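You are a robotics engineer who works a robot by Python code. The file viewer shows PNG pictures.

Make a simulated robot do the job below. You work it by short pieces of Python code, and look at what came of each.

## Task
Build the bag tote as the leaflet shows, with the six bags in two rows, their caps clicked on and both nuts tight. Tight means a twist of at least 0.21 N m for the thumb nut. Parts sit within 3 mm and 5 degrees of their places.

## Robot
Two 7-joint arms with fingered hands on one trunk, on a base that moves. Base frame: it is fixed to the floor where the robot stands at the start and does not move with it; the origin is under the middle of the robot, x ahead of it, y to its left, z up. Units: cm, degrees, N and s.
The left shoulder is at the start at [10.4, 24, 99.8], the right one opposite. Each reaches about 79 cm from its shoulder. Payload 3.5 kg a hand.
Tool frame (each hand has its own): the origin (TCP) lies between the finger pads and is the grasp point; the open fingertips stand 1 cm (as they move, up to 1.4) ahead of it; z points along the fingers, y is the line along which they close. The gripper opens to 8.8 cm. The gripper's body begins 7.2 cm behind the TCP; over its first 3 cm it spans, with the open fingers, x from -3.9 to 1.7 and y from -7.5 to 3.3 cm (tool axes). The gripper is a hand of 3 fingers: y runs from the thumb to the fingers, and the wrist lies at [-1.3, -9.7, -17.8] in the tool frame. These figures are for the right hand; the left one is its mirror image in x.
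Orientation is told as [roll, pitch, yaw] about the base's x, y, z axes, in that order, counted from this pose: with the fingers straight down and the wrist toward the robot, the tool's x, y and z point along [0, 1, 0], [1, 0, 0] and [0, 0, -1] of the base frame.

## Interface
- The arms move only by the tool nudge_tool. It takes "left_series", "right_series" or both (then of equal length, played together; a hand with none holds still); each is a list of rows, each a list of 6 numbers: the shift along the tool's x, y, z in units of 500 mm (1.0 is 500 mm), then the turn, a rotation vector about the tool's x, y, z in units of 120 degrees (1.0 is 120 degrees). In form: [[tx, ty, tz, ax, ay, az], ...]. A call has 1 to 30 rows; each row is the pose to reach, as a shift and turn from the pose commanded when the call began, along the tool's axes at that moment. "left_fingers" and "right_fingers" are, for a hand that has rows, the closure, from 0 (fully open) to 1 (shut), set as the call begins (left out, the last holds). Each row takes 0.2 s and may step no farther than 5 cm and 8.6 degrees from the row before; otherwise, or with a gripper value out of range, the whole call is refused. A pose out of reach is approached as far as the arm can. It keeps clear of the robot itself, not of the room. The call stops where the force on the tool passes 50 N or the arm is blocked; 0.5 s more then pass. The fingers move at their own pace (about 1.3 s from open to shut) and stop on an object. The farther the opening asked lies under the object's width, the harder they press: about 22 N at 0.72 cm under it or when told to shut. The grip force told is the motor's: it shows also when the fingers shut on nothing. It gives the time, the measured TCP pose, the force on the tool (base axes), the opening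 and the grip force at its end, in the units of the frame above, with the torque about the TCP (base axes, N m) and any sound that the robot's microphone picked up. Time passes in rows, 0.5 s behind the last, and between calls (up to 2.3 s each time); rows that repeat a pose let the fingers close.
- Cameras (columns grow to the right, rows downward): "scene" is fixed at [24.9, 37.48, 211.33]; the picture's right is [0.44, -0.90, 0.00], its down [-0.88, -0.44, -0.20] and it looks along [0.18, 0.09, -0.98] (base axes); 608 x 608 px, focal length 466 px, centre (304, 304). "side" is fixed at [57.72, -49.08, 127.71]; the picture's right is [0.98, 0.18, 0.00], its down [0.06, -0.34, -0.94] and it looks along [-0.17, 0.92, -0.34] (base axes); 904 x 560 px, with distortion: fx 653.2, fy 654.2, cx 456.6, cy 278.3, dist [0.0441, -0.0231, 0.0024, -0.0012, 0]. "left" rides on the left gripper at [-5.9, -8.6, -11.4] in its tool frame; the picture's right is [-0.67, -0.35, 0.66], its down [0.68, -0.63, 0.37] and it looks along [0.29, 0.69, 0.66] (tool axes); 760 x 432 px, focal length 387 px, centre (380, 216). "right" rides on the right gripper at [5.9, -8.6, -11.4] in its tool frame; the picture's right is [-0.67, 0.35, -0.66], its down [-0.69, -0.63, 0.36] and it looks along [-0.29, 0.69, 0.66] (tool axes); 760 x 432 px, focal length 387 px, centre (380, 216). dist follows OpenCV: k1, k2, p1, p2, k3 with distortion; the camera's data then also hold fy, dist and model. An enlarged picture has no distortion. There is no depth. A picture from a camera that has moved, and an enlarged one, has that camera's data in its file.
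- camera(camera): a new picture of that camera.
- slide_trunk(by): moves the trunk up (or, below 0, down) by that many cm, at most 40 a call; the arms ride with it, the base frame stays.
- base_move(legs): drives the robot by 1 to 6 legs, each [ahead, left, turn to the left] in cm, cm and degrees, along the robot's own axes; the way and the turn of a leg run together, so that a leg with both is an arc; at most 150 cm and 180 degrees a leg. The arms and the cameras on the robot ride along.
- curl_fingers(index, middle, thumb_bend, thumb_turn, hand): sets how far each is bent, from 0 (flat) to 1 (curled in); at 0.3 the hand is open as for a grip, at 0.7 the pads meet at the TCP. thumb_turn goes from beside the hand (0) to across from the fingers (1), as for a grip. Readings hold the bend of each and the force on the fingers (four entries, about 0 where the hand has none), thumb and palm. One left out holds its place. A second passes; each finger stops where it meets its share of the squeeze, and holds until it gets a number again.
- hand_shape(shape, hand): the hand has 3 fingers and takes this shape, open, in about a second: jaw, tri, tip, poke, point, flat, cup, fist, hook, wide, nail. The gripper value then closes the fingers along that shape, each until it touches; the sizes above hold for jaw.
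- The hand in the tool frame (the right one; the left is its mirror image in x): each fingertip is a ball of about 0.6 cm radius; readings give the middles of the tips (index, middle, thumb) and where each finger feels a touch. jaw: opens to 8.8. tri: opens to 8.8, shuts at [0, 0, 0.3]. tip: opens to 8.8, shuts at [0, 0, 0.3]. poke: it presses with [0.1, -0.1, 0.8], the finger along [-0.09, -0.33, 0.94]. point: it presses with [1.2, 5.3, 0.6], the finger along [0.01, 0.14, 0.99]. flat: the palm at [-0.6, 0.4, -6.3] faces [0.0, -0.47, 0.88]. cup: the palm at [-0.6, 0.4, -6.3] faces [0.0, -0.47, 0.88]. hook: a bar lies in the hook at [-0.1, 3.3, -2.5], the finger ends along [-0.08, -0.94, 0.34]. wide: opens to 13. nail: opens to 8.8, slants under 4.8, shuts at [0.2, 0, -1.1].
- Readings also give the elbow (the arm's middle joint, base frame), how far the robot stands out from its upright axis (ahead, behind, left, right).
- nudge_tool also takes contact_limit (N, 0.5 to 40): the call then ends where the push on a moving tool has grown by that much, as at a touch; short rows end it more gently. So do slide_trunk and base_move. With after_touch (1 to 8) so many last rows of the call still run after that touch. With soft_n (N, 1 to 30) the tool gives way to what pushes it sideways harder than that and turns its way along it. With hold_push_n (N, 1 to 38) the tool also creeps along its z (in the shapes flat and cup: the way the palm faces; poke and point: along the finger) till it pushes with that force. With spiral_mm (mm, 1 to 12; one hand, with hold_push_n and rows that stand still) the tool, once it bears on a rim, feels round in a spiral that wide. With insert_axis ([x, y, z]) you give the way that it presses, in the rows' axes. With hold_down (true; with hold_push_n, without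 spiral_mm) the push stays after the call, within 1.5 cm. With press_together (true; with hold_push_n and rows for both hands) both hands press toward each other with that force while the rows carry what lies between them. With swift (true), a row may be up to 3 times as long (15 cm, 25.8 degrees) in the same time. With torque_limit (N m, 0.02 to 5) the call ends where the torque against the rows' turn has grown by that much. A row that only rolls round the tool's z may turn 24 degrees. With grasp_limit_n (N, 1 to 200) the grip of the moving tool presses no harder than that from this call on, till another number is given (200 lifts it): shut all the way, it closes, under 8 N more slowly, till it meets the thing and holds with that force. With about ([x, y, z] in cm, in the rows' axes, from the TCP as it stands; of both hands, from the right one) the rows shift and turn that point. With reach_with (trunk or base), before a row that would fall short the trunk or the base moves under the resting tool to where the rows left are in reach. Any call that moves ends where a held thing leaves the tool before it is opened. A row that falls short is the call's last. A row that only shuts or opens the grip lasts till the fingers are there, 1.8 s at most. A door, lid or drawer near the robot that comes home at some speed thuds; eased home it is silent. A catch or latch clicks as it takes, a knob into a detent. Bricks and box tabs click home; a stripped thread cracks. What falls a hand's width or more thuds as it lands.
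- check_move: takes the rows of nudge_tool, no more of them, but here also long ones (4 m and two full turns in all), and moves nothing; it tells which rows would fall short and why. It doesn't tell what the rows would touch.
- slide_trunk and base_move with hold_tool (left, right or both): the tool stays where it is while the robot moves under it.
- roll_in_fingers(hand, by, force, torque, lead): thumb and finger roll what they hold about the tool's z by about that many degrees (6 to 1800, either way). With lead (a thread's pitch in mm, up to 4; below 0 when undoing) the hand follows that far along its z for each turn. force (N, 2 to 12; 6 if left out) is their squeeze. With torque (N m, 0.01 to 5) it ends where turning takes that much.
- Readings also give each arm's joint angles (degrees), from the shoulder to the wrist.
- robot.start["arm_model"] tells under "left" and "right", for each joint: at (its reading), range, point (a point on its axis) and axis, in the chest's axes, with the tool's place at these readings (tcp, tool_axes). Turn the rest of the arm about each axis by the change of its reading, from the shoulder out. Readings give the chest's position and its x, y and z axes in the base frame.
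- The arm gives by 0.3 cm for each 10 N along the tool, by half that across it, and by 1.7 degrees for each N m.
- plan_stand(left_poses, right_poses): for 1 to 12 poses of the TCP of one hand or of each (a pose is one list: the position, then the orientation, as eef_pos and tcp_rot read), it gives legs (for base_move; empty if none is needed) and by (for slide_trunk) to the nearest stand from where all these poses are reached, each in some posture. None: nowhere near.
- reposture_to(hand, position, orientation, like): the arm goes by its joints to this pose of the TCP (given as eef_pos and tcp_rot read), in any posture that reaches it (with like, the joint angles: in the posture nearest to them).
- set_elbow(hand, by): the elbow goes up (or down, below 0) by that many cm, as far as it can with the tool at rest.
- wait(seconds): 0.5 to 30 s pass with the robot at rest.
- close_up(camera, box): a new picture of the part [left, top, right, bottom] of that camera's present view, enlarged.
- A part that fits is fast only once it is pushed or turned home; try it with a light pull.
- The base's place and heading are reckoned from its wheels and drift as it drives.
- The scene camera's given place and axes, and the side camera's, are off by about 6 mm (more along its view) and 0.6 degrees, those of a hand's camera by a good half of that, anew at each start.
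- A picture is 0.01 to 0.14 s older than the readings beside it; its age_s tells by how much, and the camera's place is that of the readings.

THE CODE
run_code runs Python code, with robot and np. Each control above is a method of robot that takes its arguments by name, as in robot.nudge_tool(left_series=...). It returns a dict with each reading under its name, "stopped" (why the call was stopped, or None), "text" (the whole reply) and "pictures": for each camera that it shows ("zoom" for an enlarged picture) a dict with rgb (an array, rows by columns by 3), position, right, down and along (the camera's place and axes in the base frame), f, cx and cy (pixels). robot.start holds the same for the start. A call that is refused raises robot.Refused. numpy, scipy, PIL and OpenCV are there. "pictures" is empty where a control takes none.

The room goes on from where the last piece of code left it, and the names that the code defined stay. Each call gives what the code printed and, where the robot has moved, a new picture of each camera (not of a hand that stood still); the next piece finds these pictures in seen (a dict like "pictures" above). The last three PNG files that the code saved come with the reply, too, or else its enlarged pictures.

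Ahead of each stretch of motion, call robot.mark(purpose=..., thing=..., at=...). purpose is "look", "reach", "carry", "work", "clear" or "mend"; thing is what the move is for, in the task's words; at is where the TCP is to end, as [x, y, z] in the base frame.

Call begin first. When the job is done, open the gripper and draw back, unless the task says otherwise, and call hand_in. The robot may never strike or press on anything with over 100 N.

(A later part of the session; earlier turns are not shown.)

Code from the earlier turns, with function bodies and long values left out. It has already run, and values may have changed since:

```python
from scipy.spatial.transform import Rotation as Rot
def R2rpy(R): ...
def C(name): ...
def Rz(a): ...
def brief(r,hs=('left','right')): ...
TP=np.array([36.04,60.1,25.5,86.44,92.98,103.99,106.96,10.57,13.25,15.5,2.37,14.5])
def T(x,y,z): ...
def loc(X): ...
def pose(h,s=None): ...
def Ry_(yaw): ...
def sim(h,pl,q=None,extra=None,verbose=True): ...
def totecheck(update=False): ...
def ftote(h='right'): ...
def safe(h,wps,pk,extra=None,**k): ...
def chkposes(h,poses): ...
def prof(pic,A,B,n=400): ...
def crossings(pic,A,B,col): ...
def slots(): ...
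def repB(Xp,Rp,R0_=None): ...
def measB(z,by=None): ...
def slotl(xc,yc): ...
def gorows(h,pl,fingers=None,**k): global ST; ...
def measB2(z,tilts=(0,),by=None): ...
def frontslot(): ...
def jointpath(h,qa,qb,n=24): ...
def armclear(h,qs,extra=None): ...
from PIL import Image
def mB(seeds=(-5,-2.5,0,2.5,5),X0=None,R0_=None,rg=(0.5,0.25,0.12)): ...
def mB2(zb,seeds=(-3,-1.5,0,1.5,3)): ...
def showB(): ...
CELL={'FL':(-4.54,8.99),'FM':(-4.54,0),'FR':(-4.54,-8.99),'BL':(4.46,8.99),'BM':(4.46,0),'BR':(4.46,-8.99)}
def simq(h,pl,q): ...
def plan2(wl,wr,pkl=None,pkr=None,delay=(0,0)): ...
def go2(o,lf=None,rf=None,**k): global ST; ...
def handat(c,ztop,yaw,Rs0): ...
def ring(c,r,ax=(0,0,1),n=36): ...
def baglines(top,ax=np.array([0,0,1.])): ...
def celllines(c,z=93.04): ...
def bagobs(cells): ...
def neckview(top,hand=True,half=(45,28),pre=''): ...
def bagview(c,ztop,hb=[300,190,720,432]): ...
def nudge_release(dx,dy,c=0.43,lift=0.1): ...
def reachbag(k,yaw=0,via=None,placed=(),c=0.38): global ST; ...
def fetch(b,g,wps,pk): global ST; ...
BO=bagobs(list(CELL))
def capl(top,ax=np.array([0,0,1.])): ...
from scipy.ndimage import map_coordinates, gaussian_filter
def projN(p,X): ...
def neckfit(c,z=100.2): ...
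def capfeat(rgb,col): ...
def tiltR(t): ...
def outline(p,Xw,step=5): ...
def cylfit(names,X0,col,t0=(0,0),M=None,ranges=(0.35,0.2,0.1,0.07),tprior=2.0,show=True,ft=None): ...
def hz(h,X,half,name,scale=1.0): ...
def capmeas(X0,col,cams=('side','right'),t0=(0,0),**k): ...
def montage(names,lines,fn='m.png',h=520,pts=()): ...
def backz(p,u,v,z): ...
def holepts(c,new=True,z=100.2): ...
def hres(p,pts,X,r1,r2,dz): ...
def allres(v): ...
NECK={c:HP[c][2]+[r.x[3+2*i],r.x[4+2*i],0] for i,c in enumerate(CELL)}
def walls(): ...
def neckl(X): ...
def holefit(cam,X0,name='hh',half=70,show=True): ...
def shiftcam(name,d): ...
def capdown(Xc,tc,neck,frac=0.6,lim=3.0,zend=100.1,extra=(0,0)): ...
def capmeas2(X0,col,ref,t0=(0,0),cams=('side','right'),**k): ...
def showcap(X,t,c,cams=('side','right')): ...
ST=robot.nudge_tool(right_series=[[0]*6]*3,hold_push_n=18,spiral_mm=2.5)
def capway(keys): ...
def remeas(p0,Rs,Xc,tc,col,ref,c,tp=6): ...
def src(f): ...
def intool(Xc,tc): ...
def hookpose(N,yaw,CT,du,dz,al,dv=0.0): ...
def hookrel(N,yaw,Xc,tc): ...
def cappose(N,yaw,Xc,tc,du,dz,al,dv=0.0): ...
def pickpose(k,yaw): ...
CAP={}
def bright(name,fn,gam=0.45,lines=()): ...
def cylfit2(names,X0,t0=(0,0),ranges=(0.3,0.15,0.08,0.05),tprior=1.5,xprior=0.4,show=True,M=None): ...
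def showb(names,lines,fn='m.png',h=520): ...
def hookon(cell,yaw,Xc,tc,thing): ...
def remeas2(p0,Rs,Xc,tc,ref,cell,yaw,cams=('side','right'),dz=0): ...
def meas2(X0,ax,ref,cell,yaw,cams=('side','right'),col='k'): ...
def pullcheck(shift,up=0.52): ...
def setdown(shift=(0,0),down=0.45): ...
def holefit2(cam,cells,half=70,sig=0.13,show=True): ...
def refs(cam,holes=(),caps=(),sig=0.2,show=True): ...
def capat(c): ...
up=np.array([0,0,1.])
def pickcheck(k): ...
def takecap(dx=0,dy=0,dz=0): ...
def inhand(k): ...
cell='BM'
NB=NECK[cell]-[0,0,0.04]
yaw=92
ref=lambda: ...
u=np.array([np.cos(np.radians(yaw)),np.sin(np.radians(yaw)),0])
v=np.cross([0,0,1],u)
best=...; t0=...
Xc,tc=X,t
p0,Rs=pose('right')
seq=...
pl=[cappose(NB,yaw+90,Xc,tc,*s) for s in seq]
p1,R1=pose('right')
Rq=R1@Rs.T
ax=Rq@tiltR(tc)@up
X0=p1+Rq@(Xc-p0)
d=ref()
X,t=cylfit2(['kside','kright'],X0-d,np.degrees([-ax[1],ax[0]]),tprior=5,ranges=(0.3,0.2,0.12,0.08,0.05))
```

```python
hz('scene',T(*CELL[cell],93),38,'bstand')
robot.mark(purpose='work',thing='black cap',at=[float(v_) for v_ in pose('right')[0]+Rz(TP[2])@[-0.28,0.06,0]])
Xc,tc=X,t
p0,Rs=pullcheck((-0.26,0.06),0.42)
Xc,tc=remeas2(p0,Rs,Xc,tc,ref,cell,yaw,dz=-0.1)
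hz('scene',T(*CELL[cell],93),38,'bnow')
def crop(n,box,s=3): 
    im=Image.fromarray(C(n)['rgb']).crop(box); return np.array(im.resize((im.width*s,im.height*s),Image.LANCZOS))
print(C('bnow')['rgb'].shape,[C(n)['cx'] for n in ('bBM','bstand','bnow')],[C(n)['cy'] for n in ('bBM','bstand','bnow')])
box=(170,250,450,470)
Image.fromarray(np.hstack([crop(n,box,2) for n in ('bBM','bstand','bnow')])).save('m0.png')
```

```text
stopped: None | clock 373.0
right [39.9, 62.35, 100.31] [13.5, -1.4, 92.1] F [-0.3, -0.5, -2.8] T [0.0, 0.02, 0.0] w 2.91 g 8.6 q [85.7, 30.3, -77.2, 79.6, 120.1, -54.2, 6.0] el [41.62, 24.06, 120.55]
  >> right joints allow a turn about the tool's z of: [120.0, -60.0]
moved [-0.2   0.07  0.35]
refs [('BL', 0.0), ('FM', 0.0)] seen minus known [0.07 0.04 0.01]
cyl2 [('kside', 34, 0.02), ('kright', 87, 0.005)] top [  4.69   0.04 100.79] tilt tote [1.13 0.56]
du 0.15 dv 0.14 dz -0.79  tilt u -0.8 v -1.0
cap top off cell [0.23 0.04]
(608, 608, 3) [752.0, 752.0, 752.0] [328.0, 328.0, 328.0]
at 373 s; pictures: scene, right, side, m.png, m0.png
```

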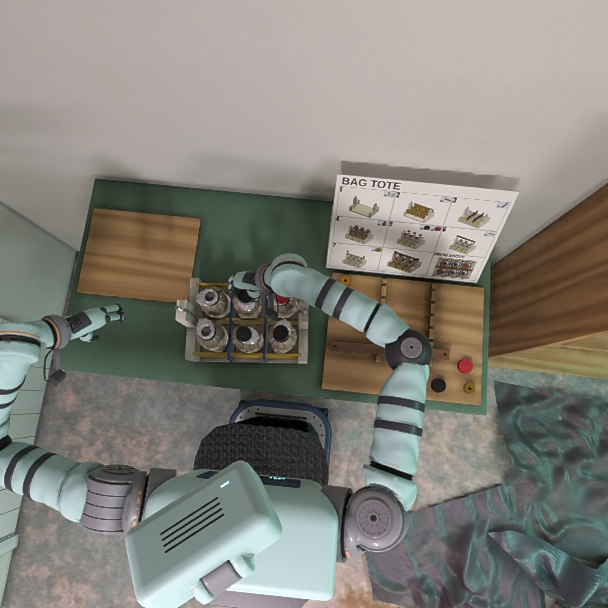

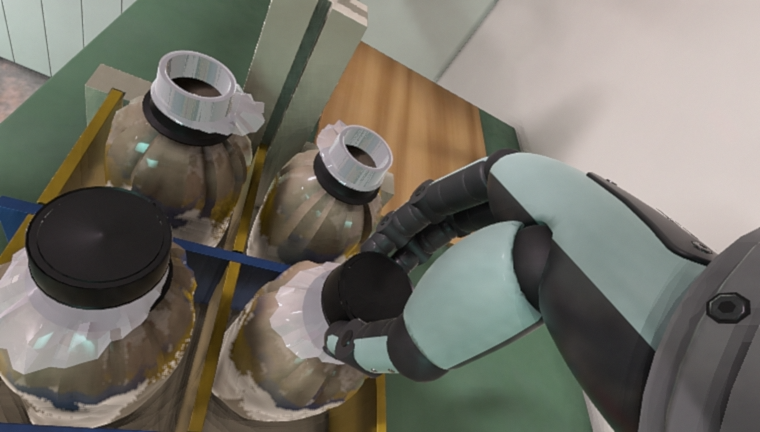

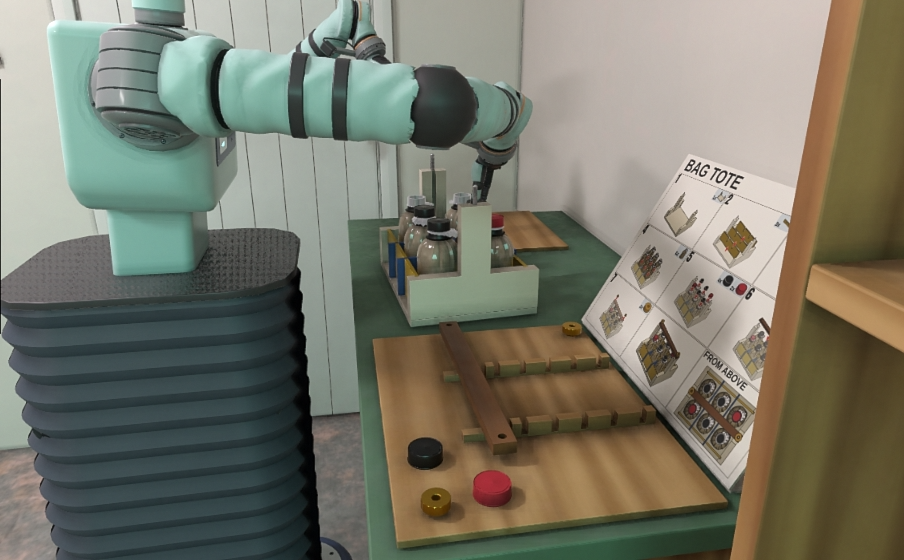

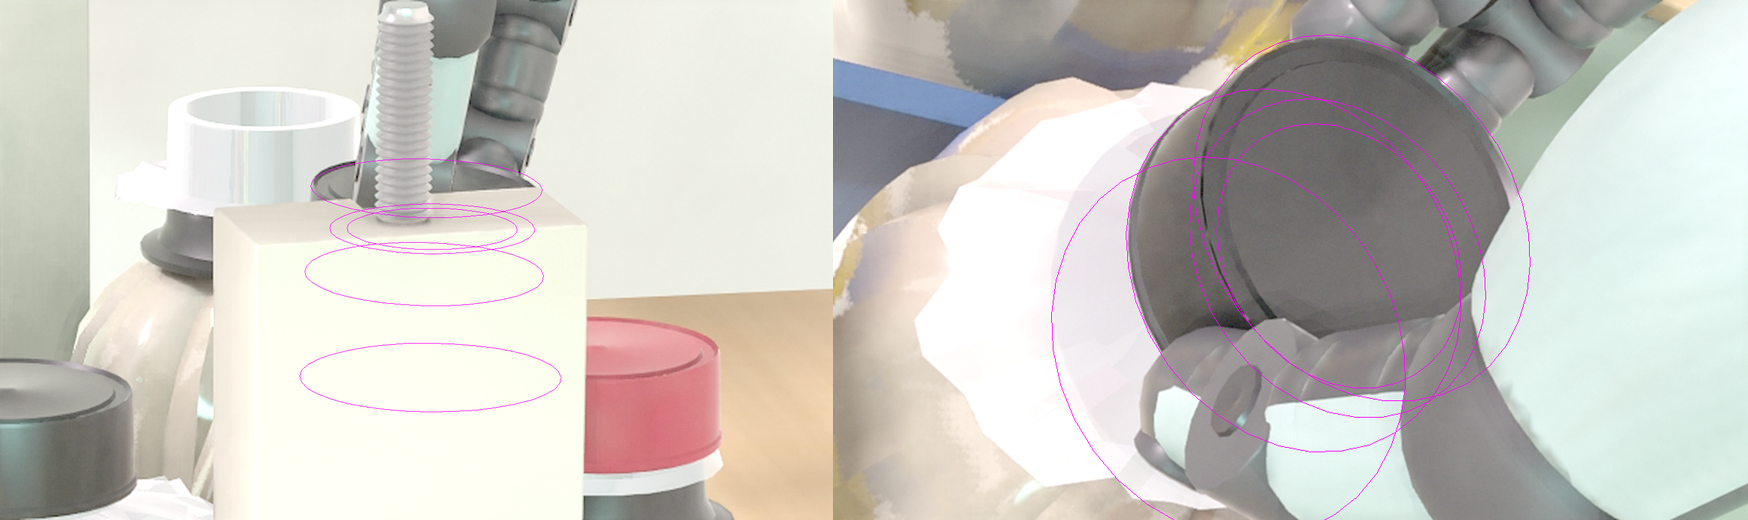

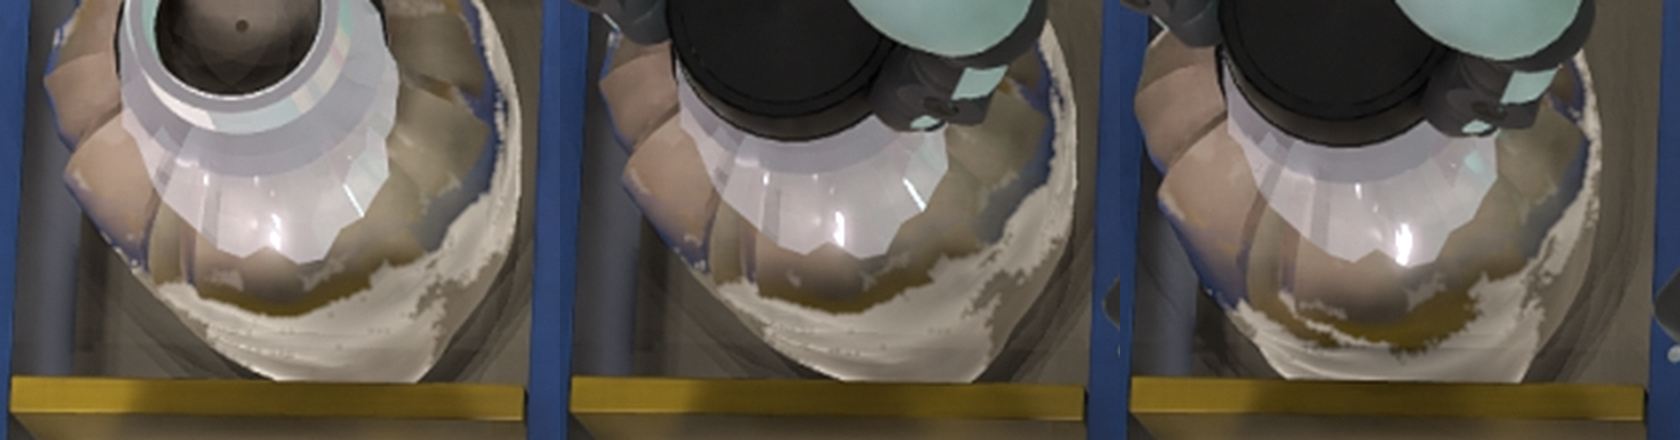

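```python
import cv2
PROF=np.array([(86.5,3.3),(87.3,3.75),(89,3.9),(92,3.85),(94,3.6),(96,3.0),(97.2,2.1),(98,1.7)])
def bagedges(name,c0,thr=0.05):
    """edge points of a standing bag (axis at c0) in picture name, lifted on to a rough body model"""
    p=C(name); L=gaussian_filter(np.log(p['rgb'].astype(float)+8),(1.3,1.3,0)); gy,gx=np.gradient(L,axis=(0,1)); mag=np.sqrt((gx**2+gy**2).sum(2)/3)
    e=cv2.Canny(np.clip(np.sign(gx.mean(2))*np.sqrt((gx**2).mean(2))*4000,-32000,32000).astype(np.int16),np.clip(np.sign(gy.mean(2))*np.sqrt((gy**2).mean(2))*4000,-32000,32000).astype(np.int16),thr*1200,thr*2000,L2gradient=True)
    vv,uu=np.nonzero(e); zs=np.arange(97.2,86.45,-0.1); D=np.stack([np.linalg.norm(backz(p,uu.astype(float),vv.astype(float),z)[:,:2]-c0[:2],axis=1)-np.interp(z,PROF[:,0],PROF[:,1]) for z in zs],1)
    hit=(D<0).any(1); k=np.where(hit,np.argmax(D<0,1),np.argmin(D,1)); ok=(D.min(1)<0.45)&(k>0)
    uu,vv,k=uu[ok],vv[ok],k[ok]; Xs=np.array([backz(p,np.array([a],float),np.array([b_],float),zs[i])[0] for a,b_,i in zip(uu,vv,k)])
    g=np.concatenate([gx[vv,uu],gy[vv,uu]],1); g/=np.linalg.norm(g,axis=1,keepdims=True)
    rgb=p['rgb'].astype(float); return Xs,g,np.c_[uu,vv]
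def bagfit(refname,nowname,c0,capnow,span=1.2,show=True,fn='m0.png'):
    Xs,g,uv0=bagedges(refname,c0); p=C(nowname); pr=C(refname)
    L=gaussian_filter(np.log(p['rgb'].astype(float)+8),(1.5,1.5,0)); gy,gx=np.gradient(L,axis=(0,1)); G=np.concatenate([gx,gy],2); G=G/(np.linalg.norm(G,axis=2,keepdims=True)+0.03)
    def samp(Y):
        a,b_=projN(p,Y); a=np.clip(np.round(a).astype(int),0,G.shape[1]-1); b_=np.clip(np.round(b_).astype(int),0,G.shape[0]-1); return np.clip((G[b_,a]*g).sum(1),0,1)**2
    # drop edges of the tote (strong colours on either side)
    rgb=gaussian_filter(pr['rgb'].astype(float),(2,2,0))[uv0[:,1],uv0[:,0]]; sat=(rgb.max(1)-rgb.min(1))/(rgb.max(1)+1); w=(sat<0.42).astype(float)
    w*=np.where(Xs[:,2]<93,1.0,0.6); top0=np.r_[c0[:2],100.5]
    def move(bx,by,tw=0,dc=(0,0)):
        top=capnow+Rz(TP[2])@np.r_[dc,0]; a=top-(np.r_[T(*(np.array(CELL[cell])+[bx,by]),0)[:2],top[2]-14]); a/=np.linalg.norm(a); k=np.cross([0,0,1],a)
        return top+(Xs-top0)@(Rot.from_rotvec(k).as_matrix()@Rz(tw)).T
    gs=np.arange(-span,span+1e-6,0.04); S=np.array([[max((samp(move(a,b_,tw))*w).sum() for tw in (-1,0,1)) for b_ in gs] for a in gs])/w.sum()
    i,j=np.unravel_index(S.argmax(),S.shape); x0=np.array([gs[i],gs[j],0,0,0])
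    from scipy.optimize import minimize
    r=minimize(lambda v_:-(samp(move(v_[0],v_[1],v_[2]*10,v_[3:]))*w).sum()/w.sum()+0.002*((v_[3:]/0.08)**2).sum(),x0,method='Nelder-Mead',options=dict(initial_simplex=np.vstack([x0,x0+0.06*np.eye(5)]),xatol=0.005,fatol=1e-4))
    print('foot off',x0[:2].round(2),'refined',r.x.round(2),'score',round(S.max(),3),round(-r.fun,3),'median',round(np.median(S),3),len(Xs))
    if show:
        Y=move(r.x[0],r.x[1],r.x[2]*10,r.x[3:]); a,b_=projN(p,Y); out=[]
        for pic,(aa,bb) in ((pr,uv0.T),(p,(a,b_))):
            im=np.array(Image.fromarray(pic['rgb']).resize((pic['rgb'].shape[1]*2,pic['rgb'].shape[0]*2),Image.LANCZOS))
            ok=(w>0)&(aa>0)&(bb>0)&(aa<pic['rgb'].shape[1]-1)&(bb<pic['rgb'].shape[0]-1); ok&=np.arange(len(ok))%2==0
            im[np.round(bb[ok]*2+.5).astype(int),np.round(aa[ok]*2+.5).astype(int)]=(255,0,255)
            cu,cv_=np.median(uv0,0)*2; y0=int(max(0,cv_-330)); x0_=int(max(0,cu-330)); out.append(im[y0:y0+660,x0_:x0_+660])
        sm=np.array(Image.fromarray((255*(S-S.min())/(S.max()-S.min())).astype(np.uint8)[::-1,::-1]).resize((out[0].shape[0]//2,out[0].shape[0]),Image.NEAREST).convert('RGB'))
        Image.fromarray(np.hstack(out+[sm])).save(fn)
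    return r.x[:2]
foot=bagfit('bBM','bnow',NECK['BM'],Xc)
bagfit('bBM','bstand',NECK['BM'],T(4.8,-0.05,100.5),show=False)
```

```text
foot off [0.16 0.28] refined [ 0.17  0.32  0.13 -0.09 -0.02] score 0.168 0.182 median 0.115 6325
foot off [ 0.32 -0.08] refined [ 0.32 -0.08  0.11  0.01 -0.02] score 0.386 0.392 median 0.107 6325
at 373 s; pictures: m0.png
```

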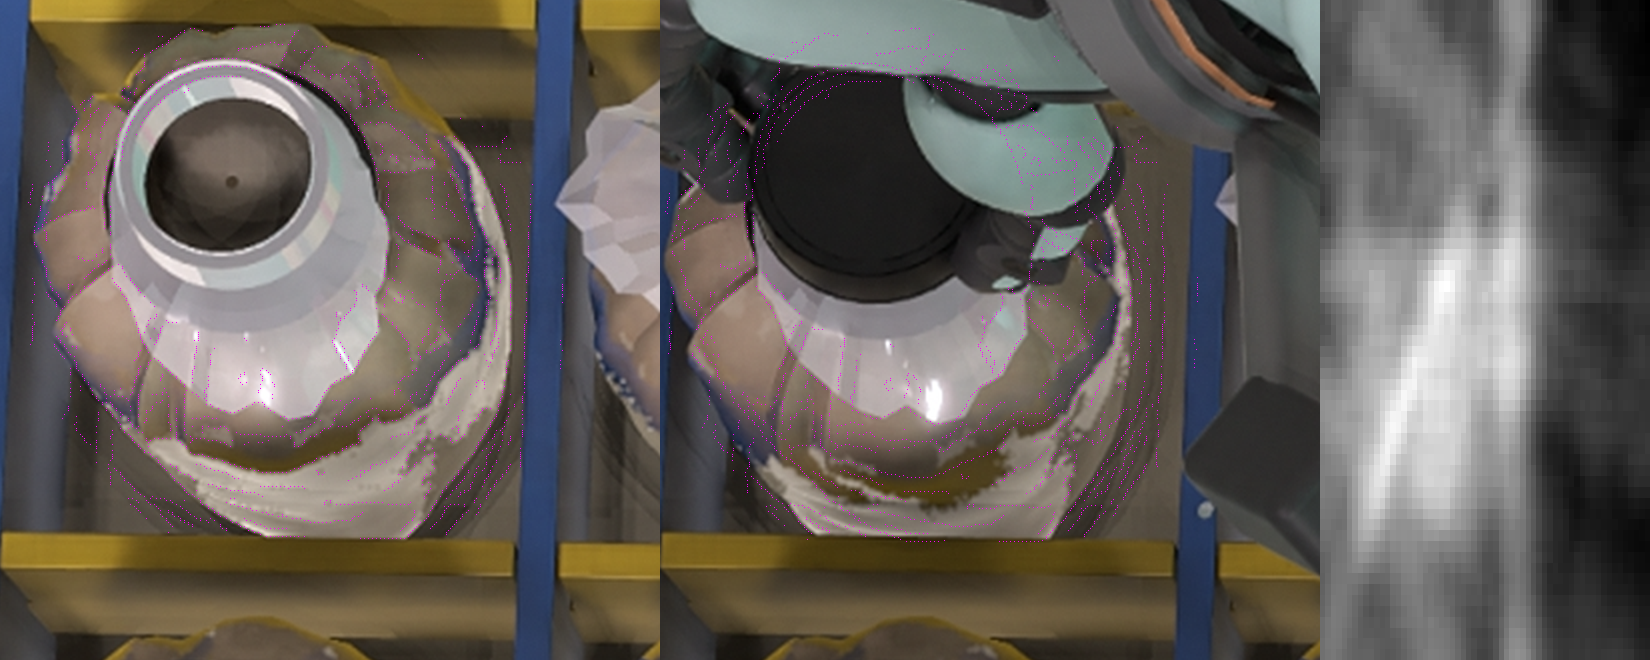

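```python
def bagfit(refname,nowname,c0,capnow,cell,span=1.2,show=True,fn='m0.png'):
    Xs,g,uv0=bagedges(refname,c0,thr=0.11); p=C(nowname); pr=C(refname)
    L=gaussian_filter(np.log(p['rgb'].astype(float)+8),(1.5,1.5,0)); gy,gx=np.gradient(L,axis=(0,1)); G=np.concatenate([gx,gy],2); G=G/(np.linalg.norm(G,axis=2,keepdims=True)+0.04)
    R8=gaussian_filter(pr['rgb'].astype(float),(0.8,0.8,0)); nn=np.c_[g[:,:3].mean(1),g[:,3:].mean(1)]; nn/=np.linalg.norm(nn,axis=1,keepdims=True)+1e-9
    side=lambda s:np.stack([map_coordinates(R8[...,i],[uv0[:,1]+s*nn[:,1],uv0[:,0]+s*nn[:,0]],order=1) for i in range(3)],1)
    a_,b2=side(3),side(-3)      # brighter side, darker side
    brown=(a_[:,0]>a_[:,2]+6)&(a_[:,0]>70)&((a_[:,0]-a_[:,2])/a_[:,0]<0.42)
    pale=a_[:,0]>125; inner=pale&(b2[:,0]>72)|pale&(b2[:,0]-b2[:,2]>25)
    keep=brown&~inner&(Xs[:,2]<96.6)
    Xs,g,uv0=Xs[keep],g[keep],uv0[keep]; w=np.ones(len(Xs)); top0=np.r_[c0[:2],100.5]
    def samp(Y):
        a,b_=projN(p,Y); Gs=np.stack([map_coordinates(G[...,i],[b_,a],order=1) for i in range(6)],1); return np.clip((Gs*g).sum(1),0,1)**2
    def sampq(Y):
        a,b_=projN(p,Y); a=np.clip(np.round(a).astype(int),0,G.shape[1]-1); b_=np.clip(np.round(b_).astype(int),0,G.shape[0]-1); return np.clip((G[b_,a]*g).sum(1),0,1)**2
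    def move(bx,by,tw=0,dc=(0,0)):
        top=capnow+Rz(TP[2])@np.r_[dc,0]; a=top-(np.r_[T(*(np.array(CELL[cell])+[bx,by]),0)[:2],top[2]-14]); a/=np.linalg.norm(a); k=np.cross([0,0,1],a)
        return top+(Xs-top0)@(Rot.from_rotvec(k).as_matrix()@Rz(tw)).T
    gs=np.arange(-span,span+1e-6,0.04); S=np.array([[max(sampq(move(a,b_,tw)).mean() for tw in (-1,0,1)) for b_ in gs] for a in gs])
    i,j=np.unravel_index(S.argmax(),S.shape); x0=np.array([gs[i],gs[j],0,0,0])
    from scipy.optimize import minimize
    r=minimize(lambda v_:-samp(move(v_[0],v_[1],v_[2]*10,v_[3:])).mean()+0.004*((v_[3:]/0.08)**2).sum(),x0,method='Nelder-Mead',options=dict(initial_simplex=np.vstack([x0,x0+0.06*np.eye(5)]),xatol=0.005,fatol=1e-4))
    print('foot off',x0[:2].round(2),'refined',r.x.round(2),'score',round(S.max(),3),round(-r.fun,3),'median',round(np.median(S),3),len(Xs))
    if show:
        Y=move(r.x[0],r.x[1],r.x[2]*10,r.x[3:]); a,b_=projN(p,Y); out=[]
        for pic,(aa,bb) in ((pr,uv0.T),(p,(a,b_))):
            im=np.array(Image.fromarray(pic['rgb']).resize((pic['rgb'].shape[1]*2,pic['rgb'].shape[0]*2),Image.LANCZOS))
            ok=(aa>0)&(bb>0)&(aa<pic['rgb'].shape[1]-1)&(bb<pic['rgb'].shape[0]-1)
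            im[np.round(bb[ok]*2+.5).astype(int),np.round(aa[ok]*2+.5).astype(int)]=(255,0,255)
            cu,cv_=np.array(projN(pr,np.r_[c0[:2],93]))*2; y0=int(max(0,cv_-330)); x0_=int(max(0,cu-330)); out.append(im[y0:y0+660,x0_:x0_+660])
        sm=np.array(Image.fromarray((255*(S-S.min())/(S.max()-S.min())).astype(np.uint8)[::-1,::-1]).resize((out[0].shape[0]//2,out[0].shape[0]),Image.NEAREST).convert('RGB'))
        Image.fromarray(np.hstack(out+[sm])).save(fn)
    return r.x[:2],loc(capnow)[:2]-CELL[cell]+r.x[3:]
foot,capo=bagfit('bBM','bnow',NECK['BM'],Xc,'BM')
bagfit('bBM','bstand',NECK['BM'],T(4.8,-0.05,100.5),'BM',show=False)
```

```text
foot off [-0.32  0.68] refined [-0.31  0.69  0.25 -0.01  0.02] score 0.203 0.21 median 0.087 1286
foot off [ 0.36 -0.08] refined [ 0.35 -0.08  0.13 -0.    0.  ] score 0.38 0.376 median 0.073 1286
at 373 s; pictures: m0.png
```

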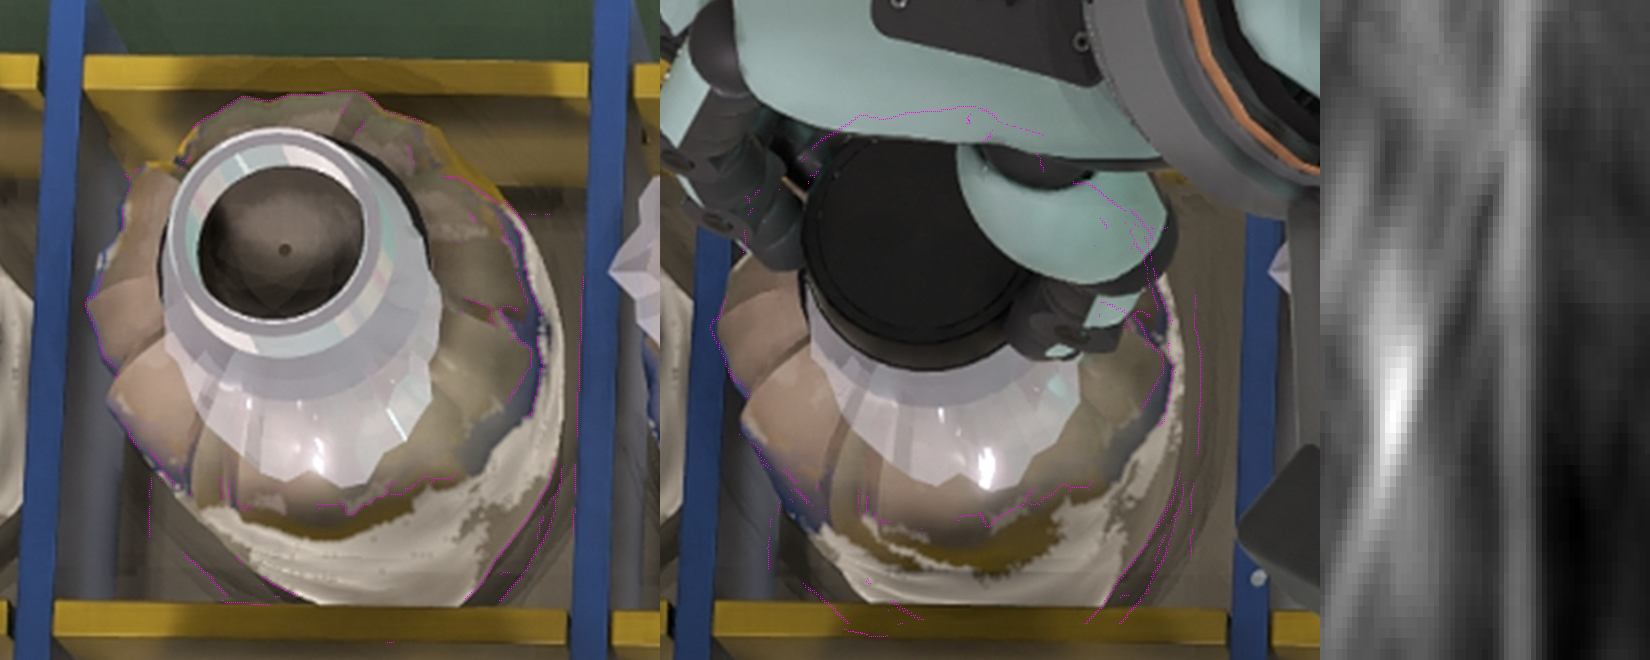

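```python
def straighten(Xc,capo,foot,yaw,kv=1.35,ku=1.05,dz=0.0,n=3):
    p0,Rs=pose('right'); u=np.array([np.cos(np.radians(yaw)),np.sin(np.radians(yaw)),0]); v=np.cross([0,0,1],u)
    f=Rz(TP[2])@np.r_[np.array(capo)-foot,0]; f=ku*(f@u)*u+kv*(f@v)*v; w=np.cross(f,[0,0,1])/13.4; d=-Rz(TP[2])@np.r_[capo,0]*0.9+[0,0,dz]; piv=Xc-[0,0,0.6]
    pl=[]
    for s in np.linspace(0,1,n+1)[1:]:
        s=s*s*(3-2*s); Rq=Rot.from_rotvec(w*s).as_matrix(); pl.append((piv+d*s+Rq@(p0-piv),Rq@Rs))
    return pl
p0,Rs=pose('right'); pl=straighten(Xc,(0.22,0.05),np.array([-0.34,0.62]),yaw,n=4)
gorows('right',pl); brief(ST,('right',))
Xc,tc=remeas2(p0,Rs,Xc,np.degrees([0.04,0.0]),ref,cell,yaw)
hz('scene',T(*CELL[cell],93),38,'bnow'); foot,capo=bagfit('bBM','bnow',NECK['BM'],Xc,'BM'); print(foot,capo)
```

```text
stopped: None | clock 374.1
right [39.46, 62.26, 100.3] [9.5, -0.1, 92.1] F [0.2, 0.3, -3.7] T [0.04, 0.0, -0.03] w 2.97 g 9.4 q [88.0, 30.8, -79.7, 82.8, 114.8, -52.6, 10.4] el [41.69, 23.81, 121.92]
  >> right joints allow a turn about the tool's z of: [120.0, -60.0]
refs [('BL', 0.02), ('FM', 0.02)] seen minus known [-0.04  0.01  0.01]
cyl2 [('kside', 33, 0.012), ('kright', 93, 0.007)] top [  4.36   0.1  100.79] tilt tote [ 0.6  -1.16]
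du 0.08 dv 0.42 dz -0.79  tilt u -1.0 v 0.8
cap top off cell [-0.1  0.1]
foot off [-0.28  0.12] refined [-0.3   0.16  0.23 -0.03 -0.01] score 0.244 0.25 median 0.094 1286
[-0.3   0.16] [-0.13  0.09]
at 374 s; pictures: scene, right, side, m.png, m0.png
```

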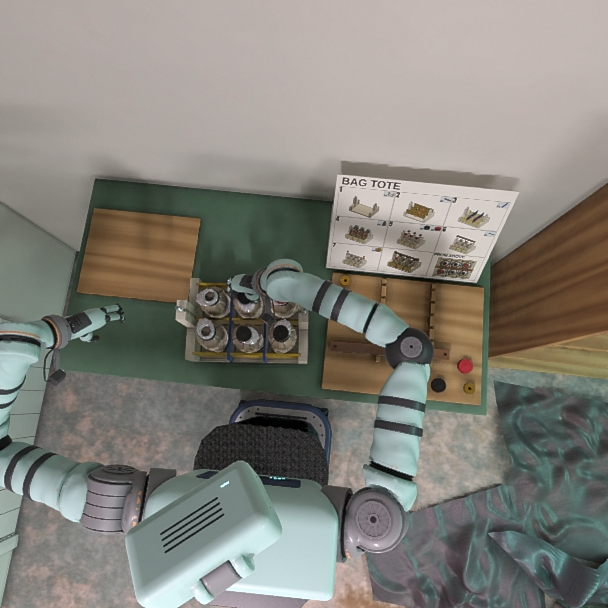

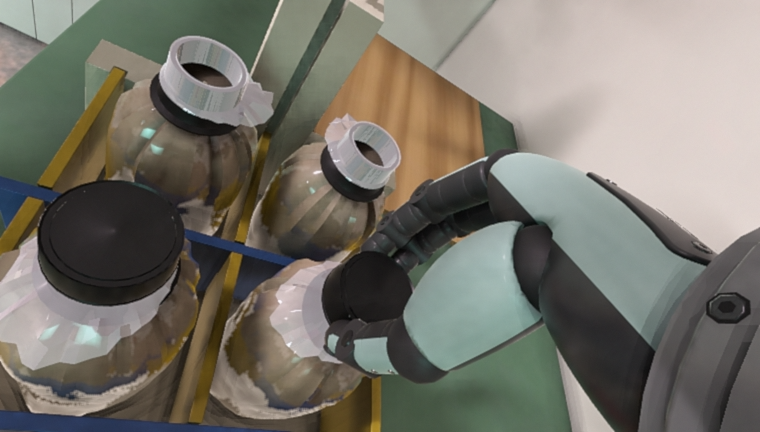

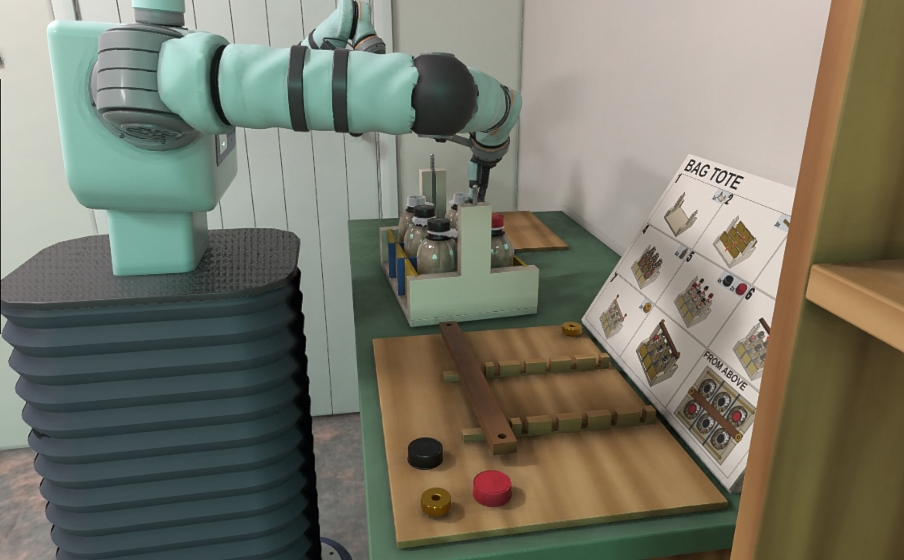

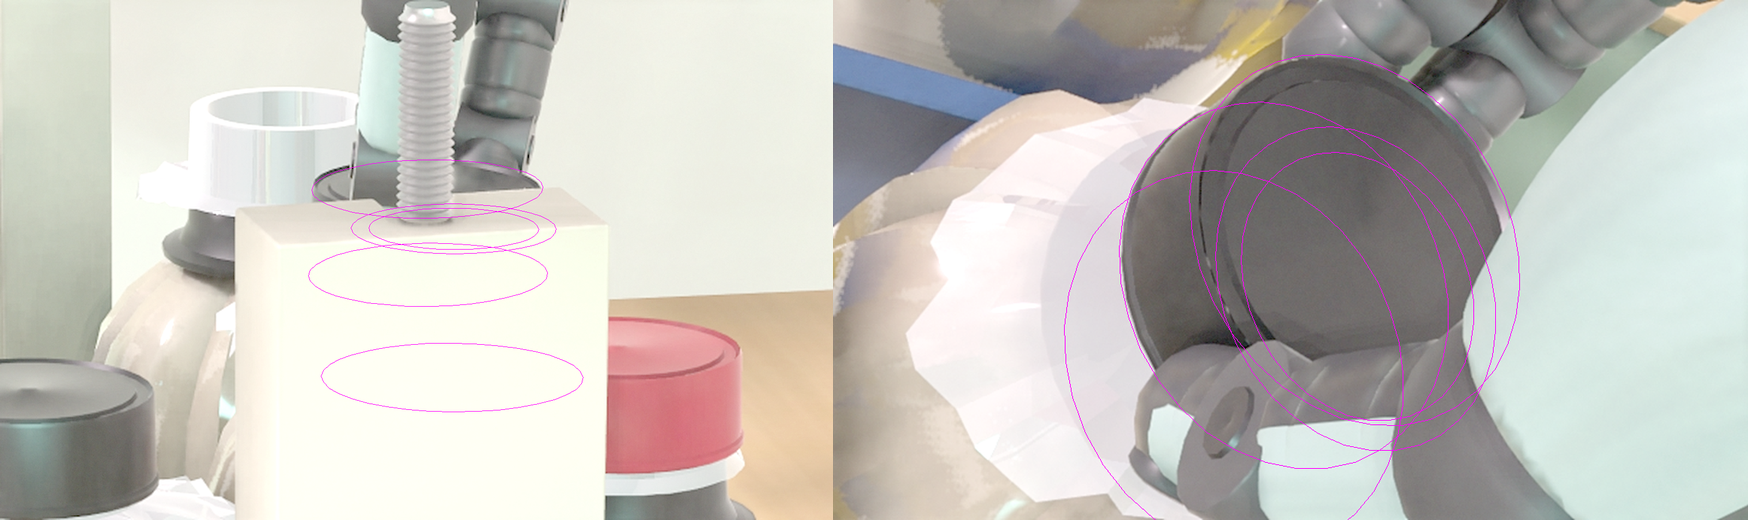

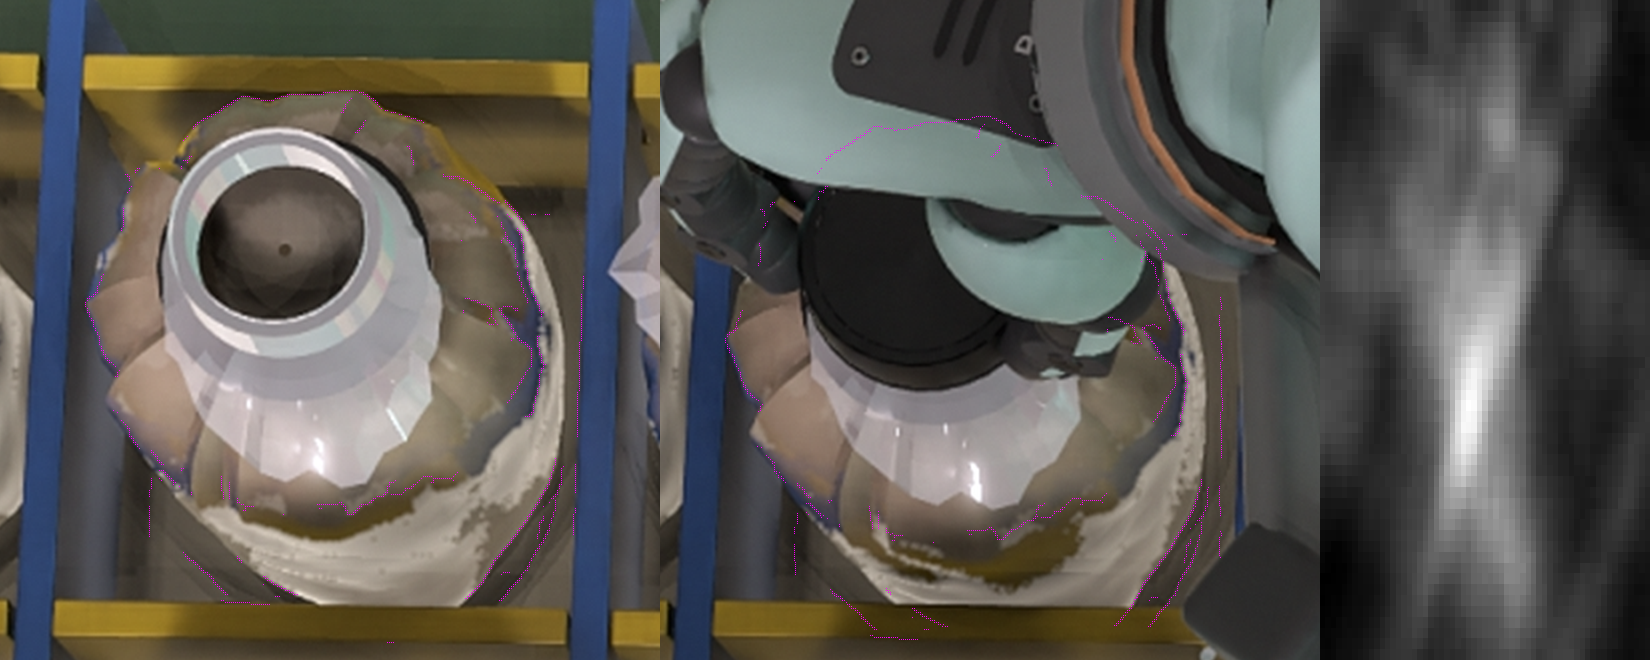

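```python
def setdown(shift=(0,0),down=0.45):
    p0,Rs=pose('right'); d=Rz(TP[2])@np.r_[shift,0]
    gorows('right',([(p0+d,Rs)] if np.linalg.norm(shift)>0.08 else [])+[(p0+d-[0,0,down*0.5],Rs),(p0+d-[0,0,down],Rs)]); brief(ST,('right',)); return p0,Rs
p0,Rs=setdown((0.2,-0.09),0.47)
Xc,tc=remeas2(p0,Rs,Xc,np.zeros(2),ref,cell,yaw,dz=0.1)
hz('scene',T(*CELL[cell],93),38,'bnow'); foot,capo=bagfit('bBM','bnow',NECK['BM'],Xc,'BM'); print(foot,capo)
```

```text
stopped: None | clock 375.0
right [39.78, 62.17, 99.97] [9.5, -0.2, 92.1] F [-1.3, -0.8, 1.4] T [0.01, 0.0, 0.03] w 3.02 g 6.5 q [87.3, 30.6, -79.6, 82.1, 114.8, -52.6, 9.5] el [41.5, 24.04, 121.72]
  >> right joints allow a turn about the tool's z of: [120.0, -60.0]
refs [('BL', 0.01), ('FM', 0.01)] seen minus known [-0.06  0.08 -0.11]
cyl2 [('kside', 10, 0.006), ('kright', 90, 0.004)] top [  4.43  -0.05 100.44] tilt tote [ 0.34 -0.14]
du -0.05 dv 0.32 dz -1.14  tilt u -0.4 v -0.0
cap top off cell [-0.03 -0.05]
foot off [ 0.   -0.12] refined [-0.01 -0.09  0.04 -0.03  0.03] score 0.349 0.35 median 0.093 1286
[-0.01 -0.09] [-0.07 -0.02]
at 375 s; pictures: scene, right, side, m.png, m0.png
```

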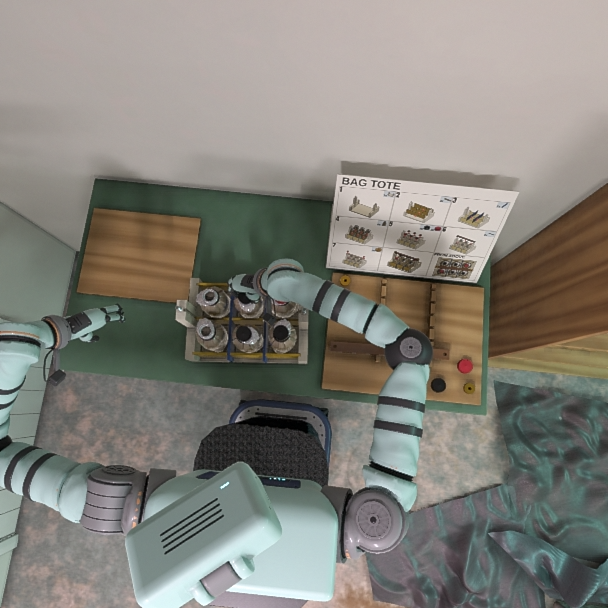

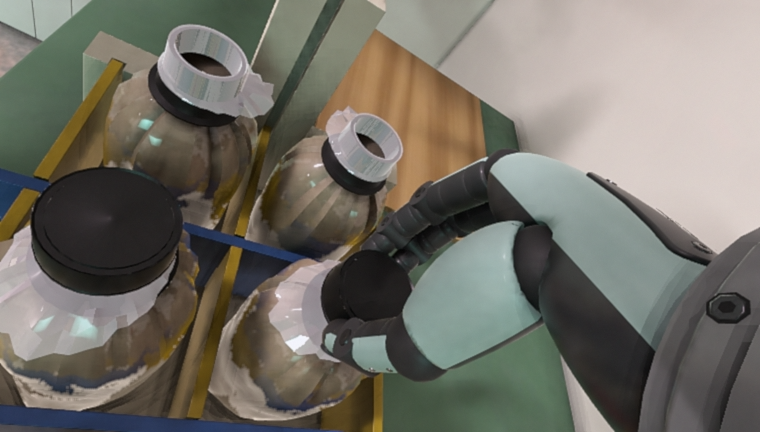

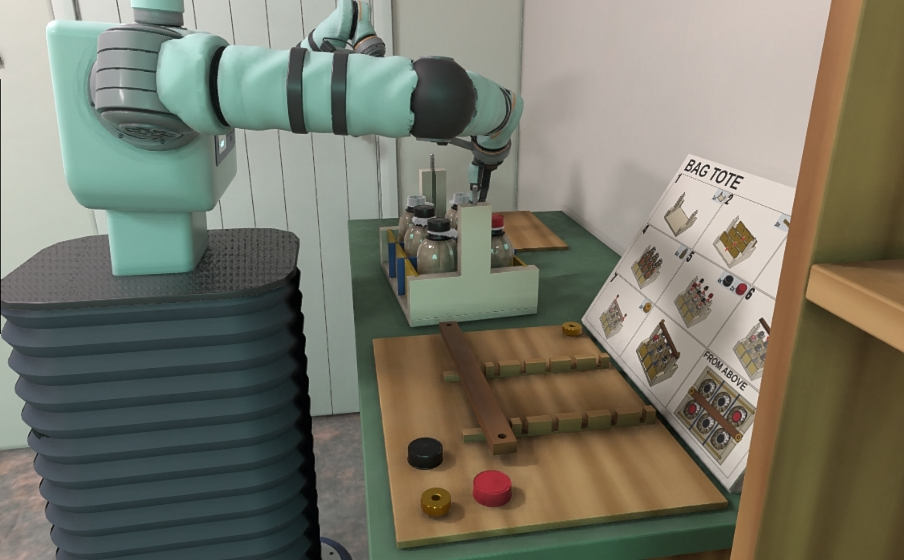

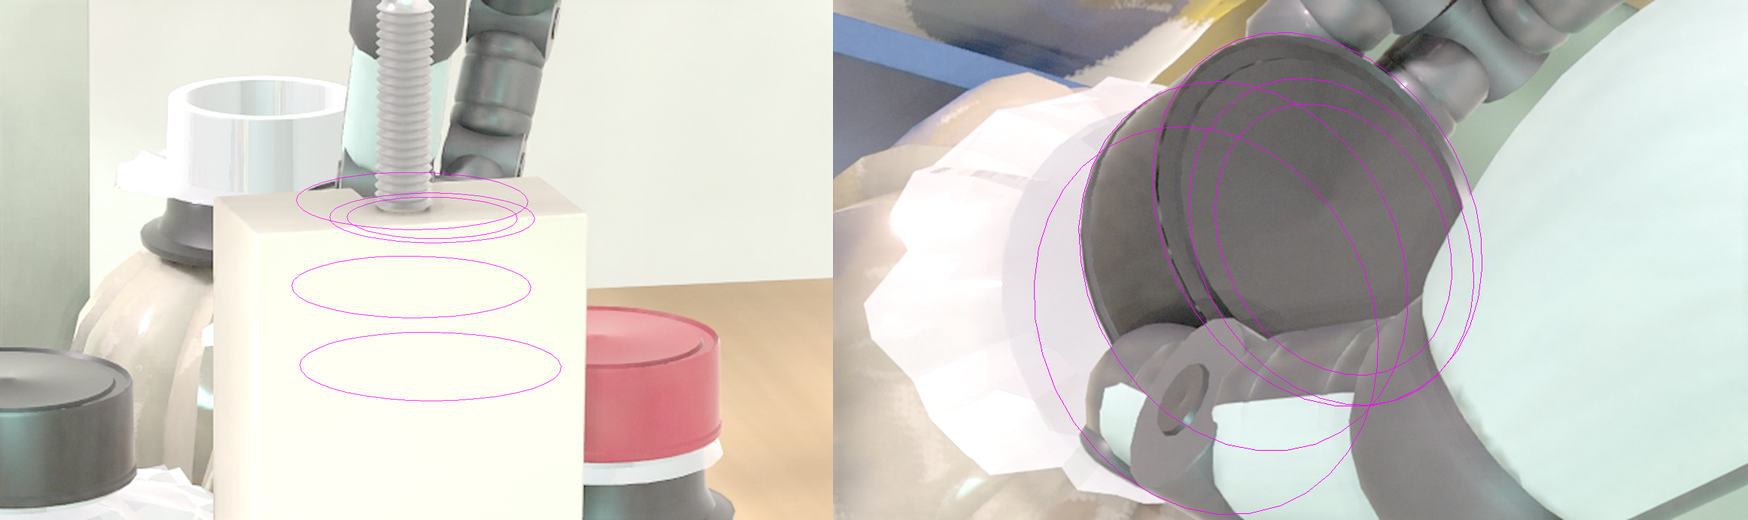

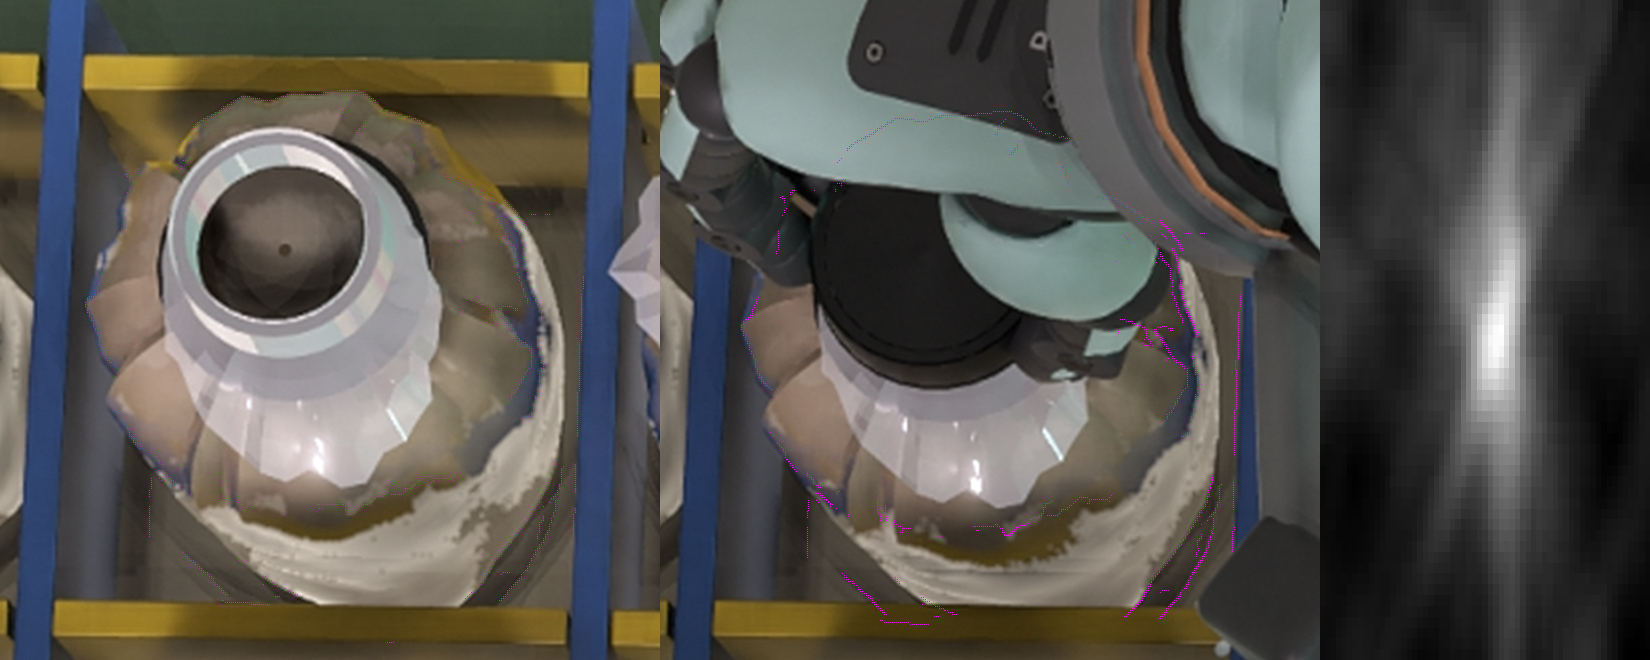

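```python
p0,Rs=pose('right')
def cappick(c,yaw,z=100.25):
    Rn=Ry_(yaw); return (np.r_[CAP[c][:2],z]-Rn@np.array([-0.2,0.07,0]),Rn)
for y2 in (92,75,60,45):
    pp=cappick('BR',y2); wps=[(p0+[0,0,3.2],Rs),(pp[0]+[0,0,3.2],pp[1]),pp]; pk=dict(blend=[2,2],vmax=3.0,vend=0.3,vstart=0.4,acc=0.9)
    print('--',y2); safe('right',wps,pk,extra=BO,open_=5.1)
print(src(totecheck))
```

```text
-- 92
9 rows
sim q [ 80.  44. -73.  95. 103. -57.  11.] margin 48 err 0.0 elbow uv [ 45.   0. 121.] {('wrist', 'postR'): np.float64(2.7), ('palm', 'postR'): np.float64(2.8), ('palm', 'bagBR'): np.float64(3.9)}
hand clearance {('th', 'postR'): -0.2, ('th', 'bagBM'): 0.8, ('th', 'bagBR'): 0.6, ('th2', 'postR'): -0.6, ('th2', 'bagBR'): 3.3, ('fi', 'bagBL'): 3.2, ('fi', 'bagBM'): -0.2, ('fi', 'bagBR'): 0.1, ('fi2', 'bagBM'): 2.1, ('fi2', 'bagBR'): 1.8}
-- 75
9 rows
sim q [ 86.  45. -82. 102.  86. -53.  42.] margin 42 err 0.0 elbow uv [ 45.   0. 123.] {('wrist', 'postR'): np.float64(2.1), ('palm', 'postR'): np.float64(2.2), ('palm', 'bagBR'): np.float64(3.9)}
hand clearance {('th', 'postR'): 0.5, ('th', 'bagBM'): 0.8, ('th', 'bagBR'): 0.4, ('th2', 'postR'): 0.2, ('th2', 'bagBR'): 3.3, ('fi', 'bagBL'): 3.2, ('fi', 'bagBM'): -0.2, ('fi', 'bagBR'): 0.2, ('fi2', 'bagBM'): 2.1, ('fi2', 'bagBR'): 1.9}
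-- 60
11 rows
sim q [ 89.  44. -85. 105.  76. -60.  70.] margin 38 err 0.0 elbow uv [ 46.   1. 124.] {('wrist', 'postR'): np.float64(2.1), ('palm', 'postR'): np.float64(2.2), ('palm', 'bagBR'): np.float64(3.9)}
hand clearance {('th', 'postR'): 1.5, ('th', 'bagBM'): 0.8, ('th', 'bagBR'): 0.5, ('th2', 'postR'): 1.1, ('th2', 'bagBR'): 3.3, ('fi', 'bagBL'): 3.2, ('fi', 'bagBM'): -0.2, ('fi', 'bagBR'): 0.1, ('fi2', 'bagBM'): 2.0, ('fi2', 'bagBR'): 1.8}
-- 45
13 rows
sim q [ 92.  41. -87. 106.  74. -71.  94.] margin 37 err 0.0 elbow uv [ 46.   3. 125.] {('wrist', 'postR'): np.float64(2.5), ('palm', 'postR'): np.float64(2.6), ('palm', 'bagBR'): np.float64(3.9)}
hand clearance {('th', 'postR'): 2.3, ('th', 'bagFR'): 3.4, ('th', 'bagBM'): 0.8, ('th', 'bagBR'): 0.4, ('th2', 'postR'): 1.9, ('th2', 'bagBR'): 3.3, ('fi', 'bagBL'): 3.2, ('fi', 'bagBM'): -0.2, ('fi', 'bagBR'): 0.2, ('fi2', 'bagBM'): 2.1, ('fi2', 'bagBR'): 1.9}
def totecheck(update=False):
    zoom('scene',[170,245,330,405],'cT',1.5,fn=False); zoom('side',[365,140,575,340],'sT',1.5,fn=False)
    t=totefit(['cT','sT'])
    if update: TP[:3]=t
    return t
at 375 s; pictures: none, as the robot has not moved
```

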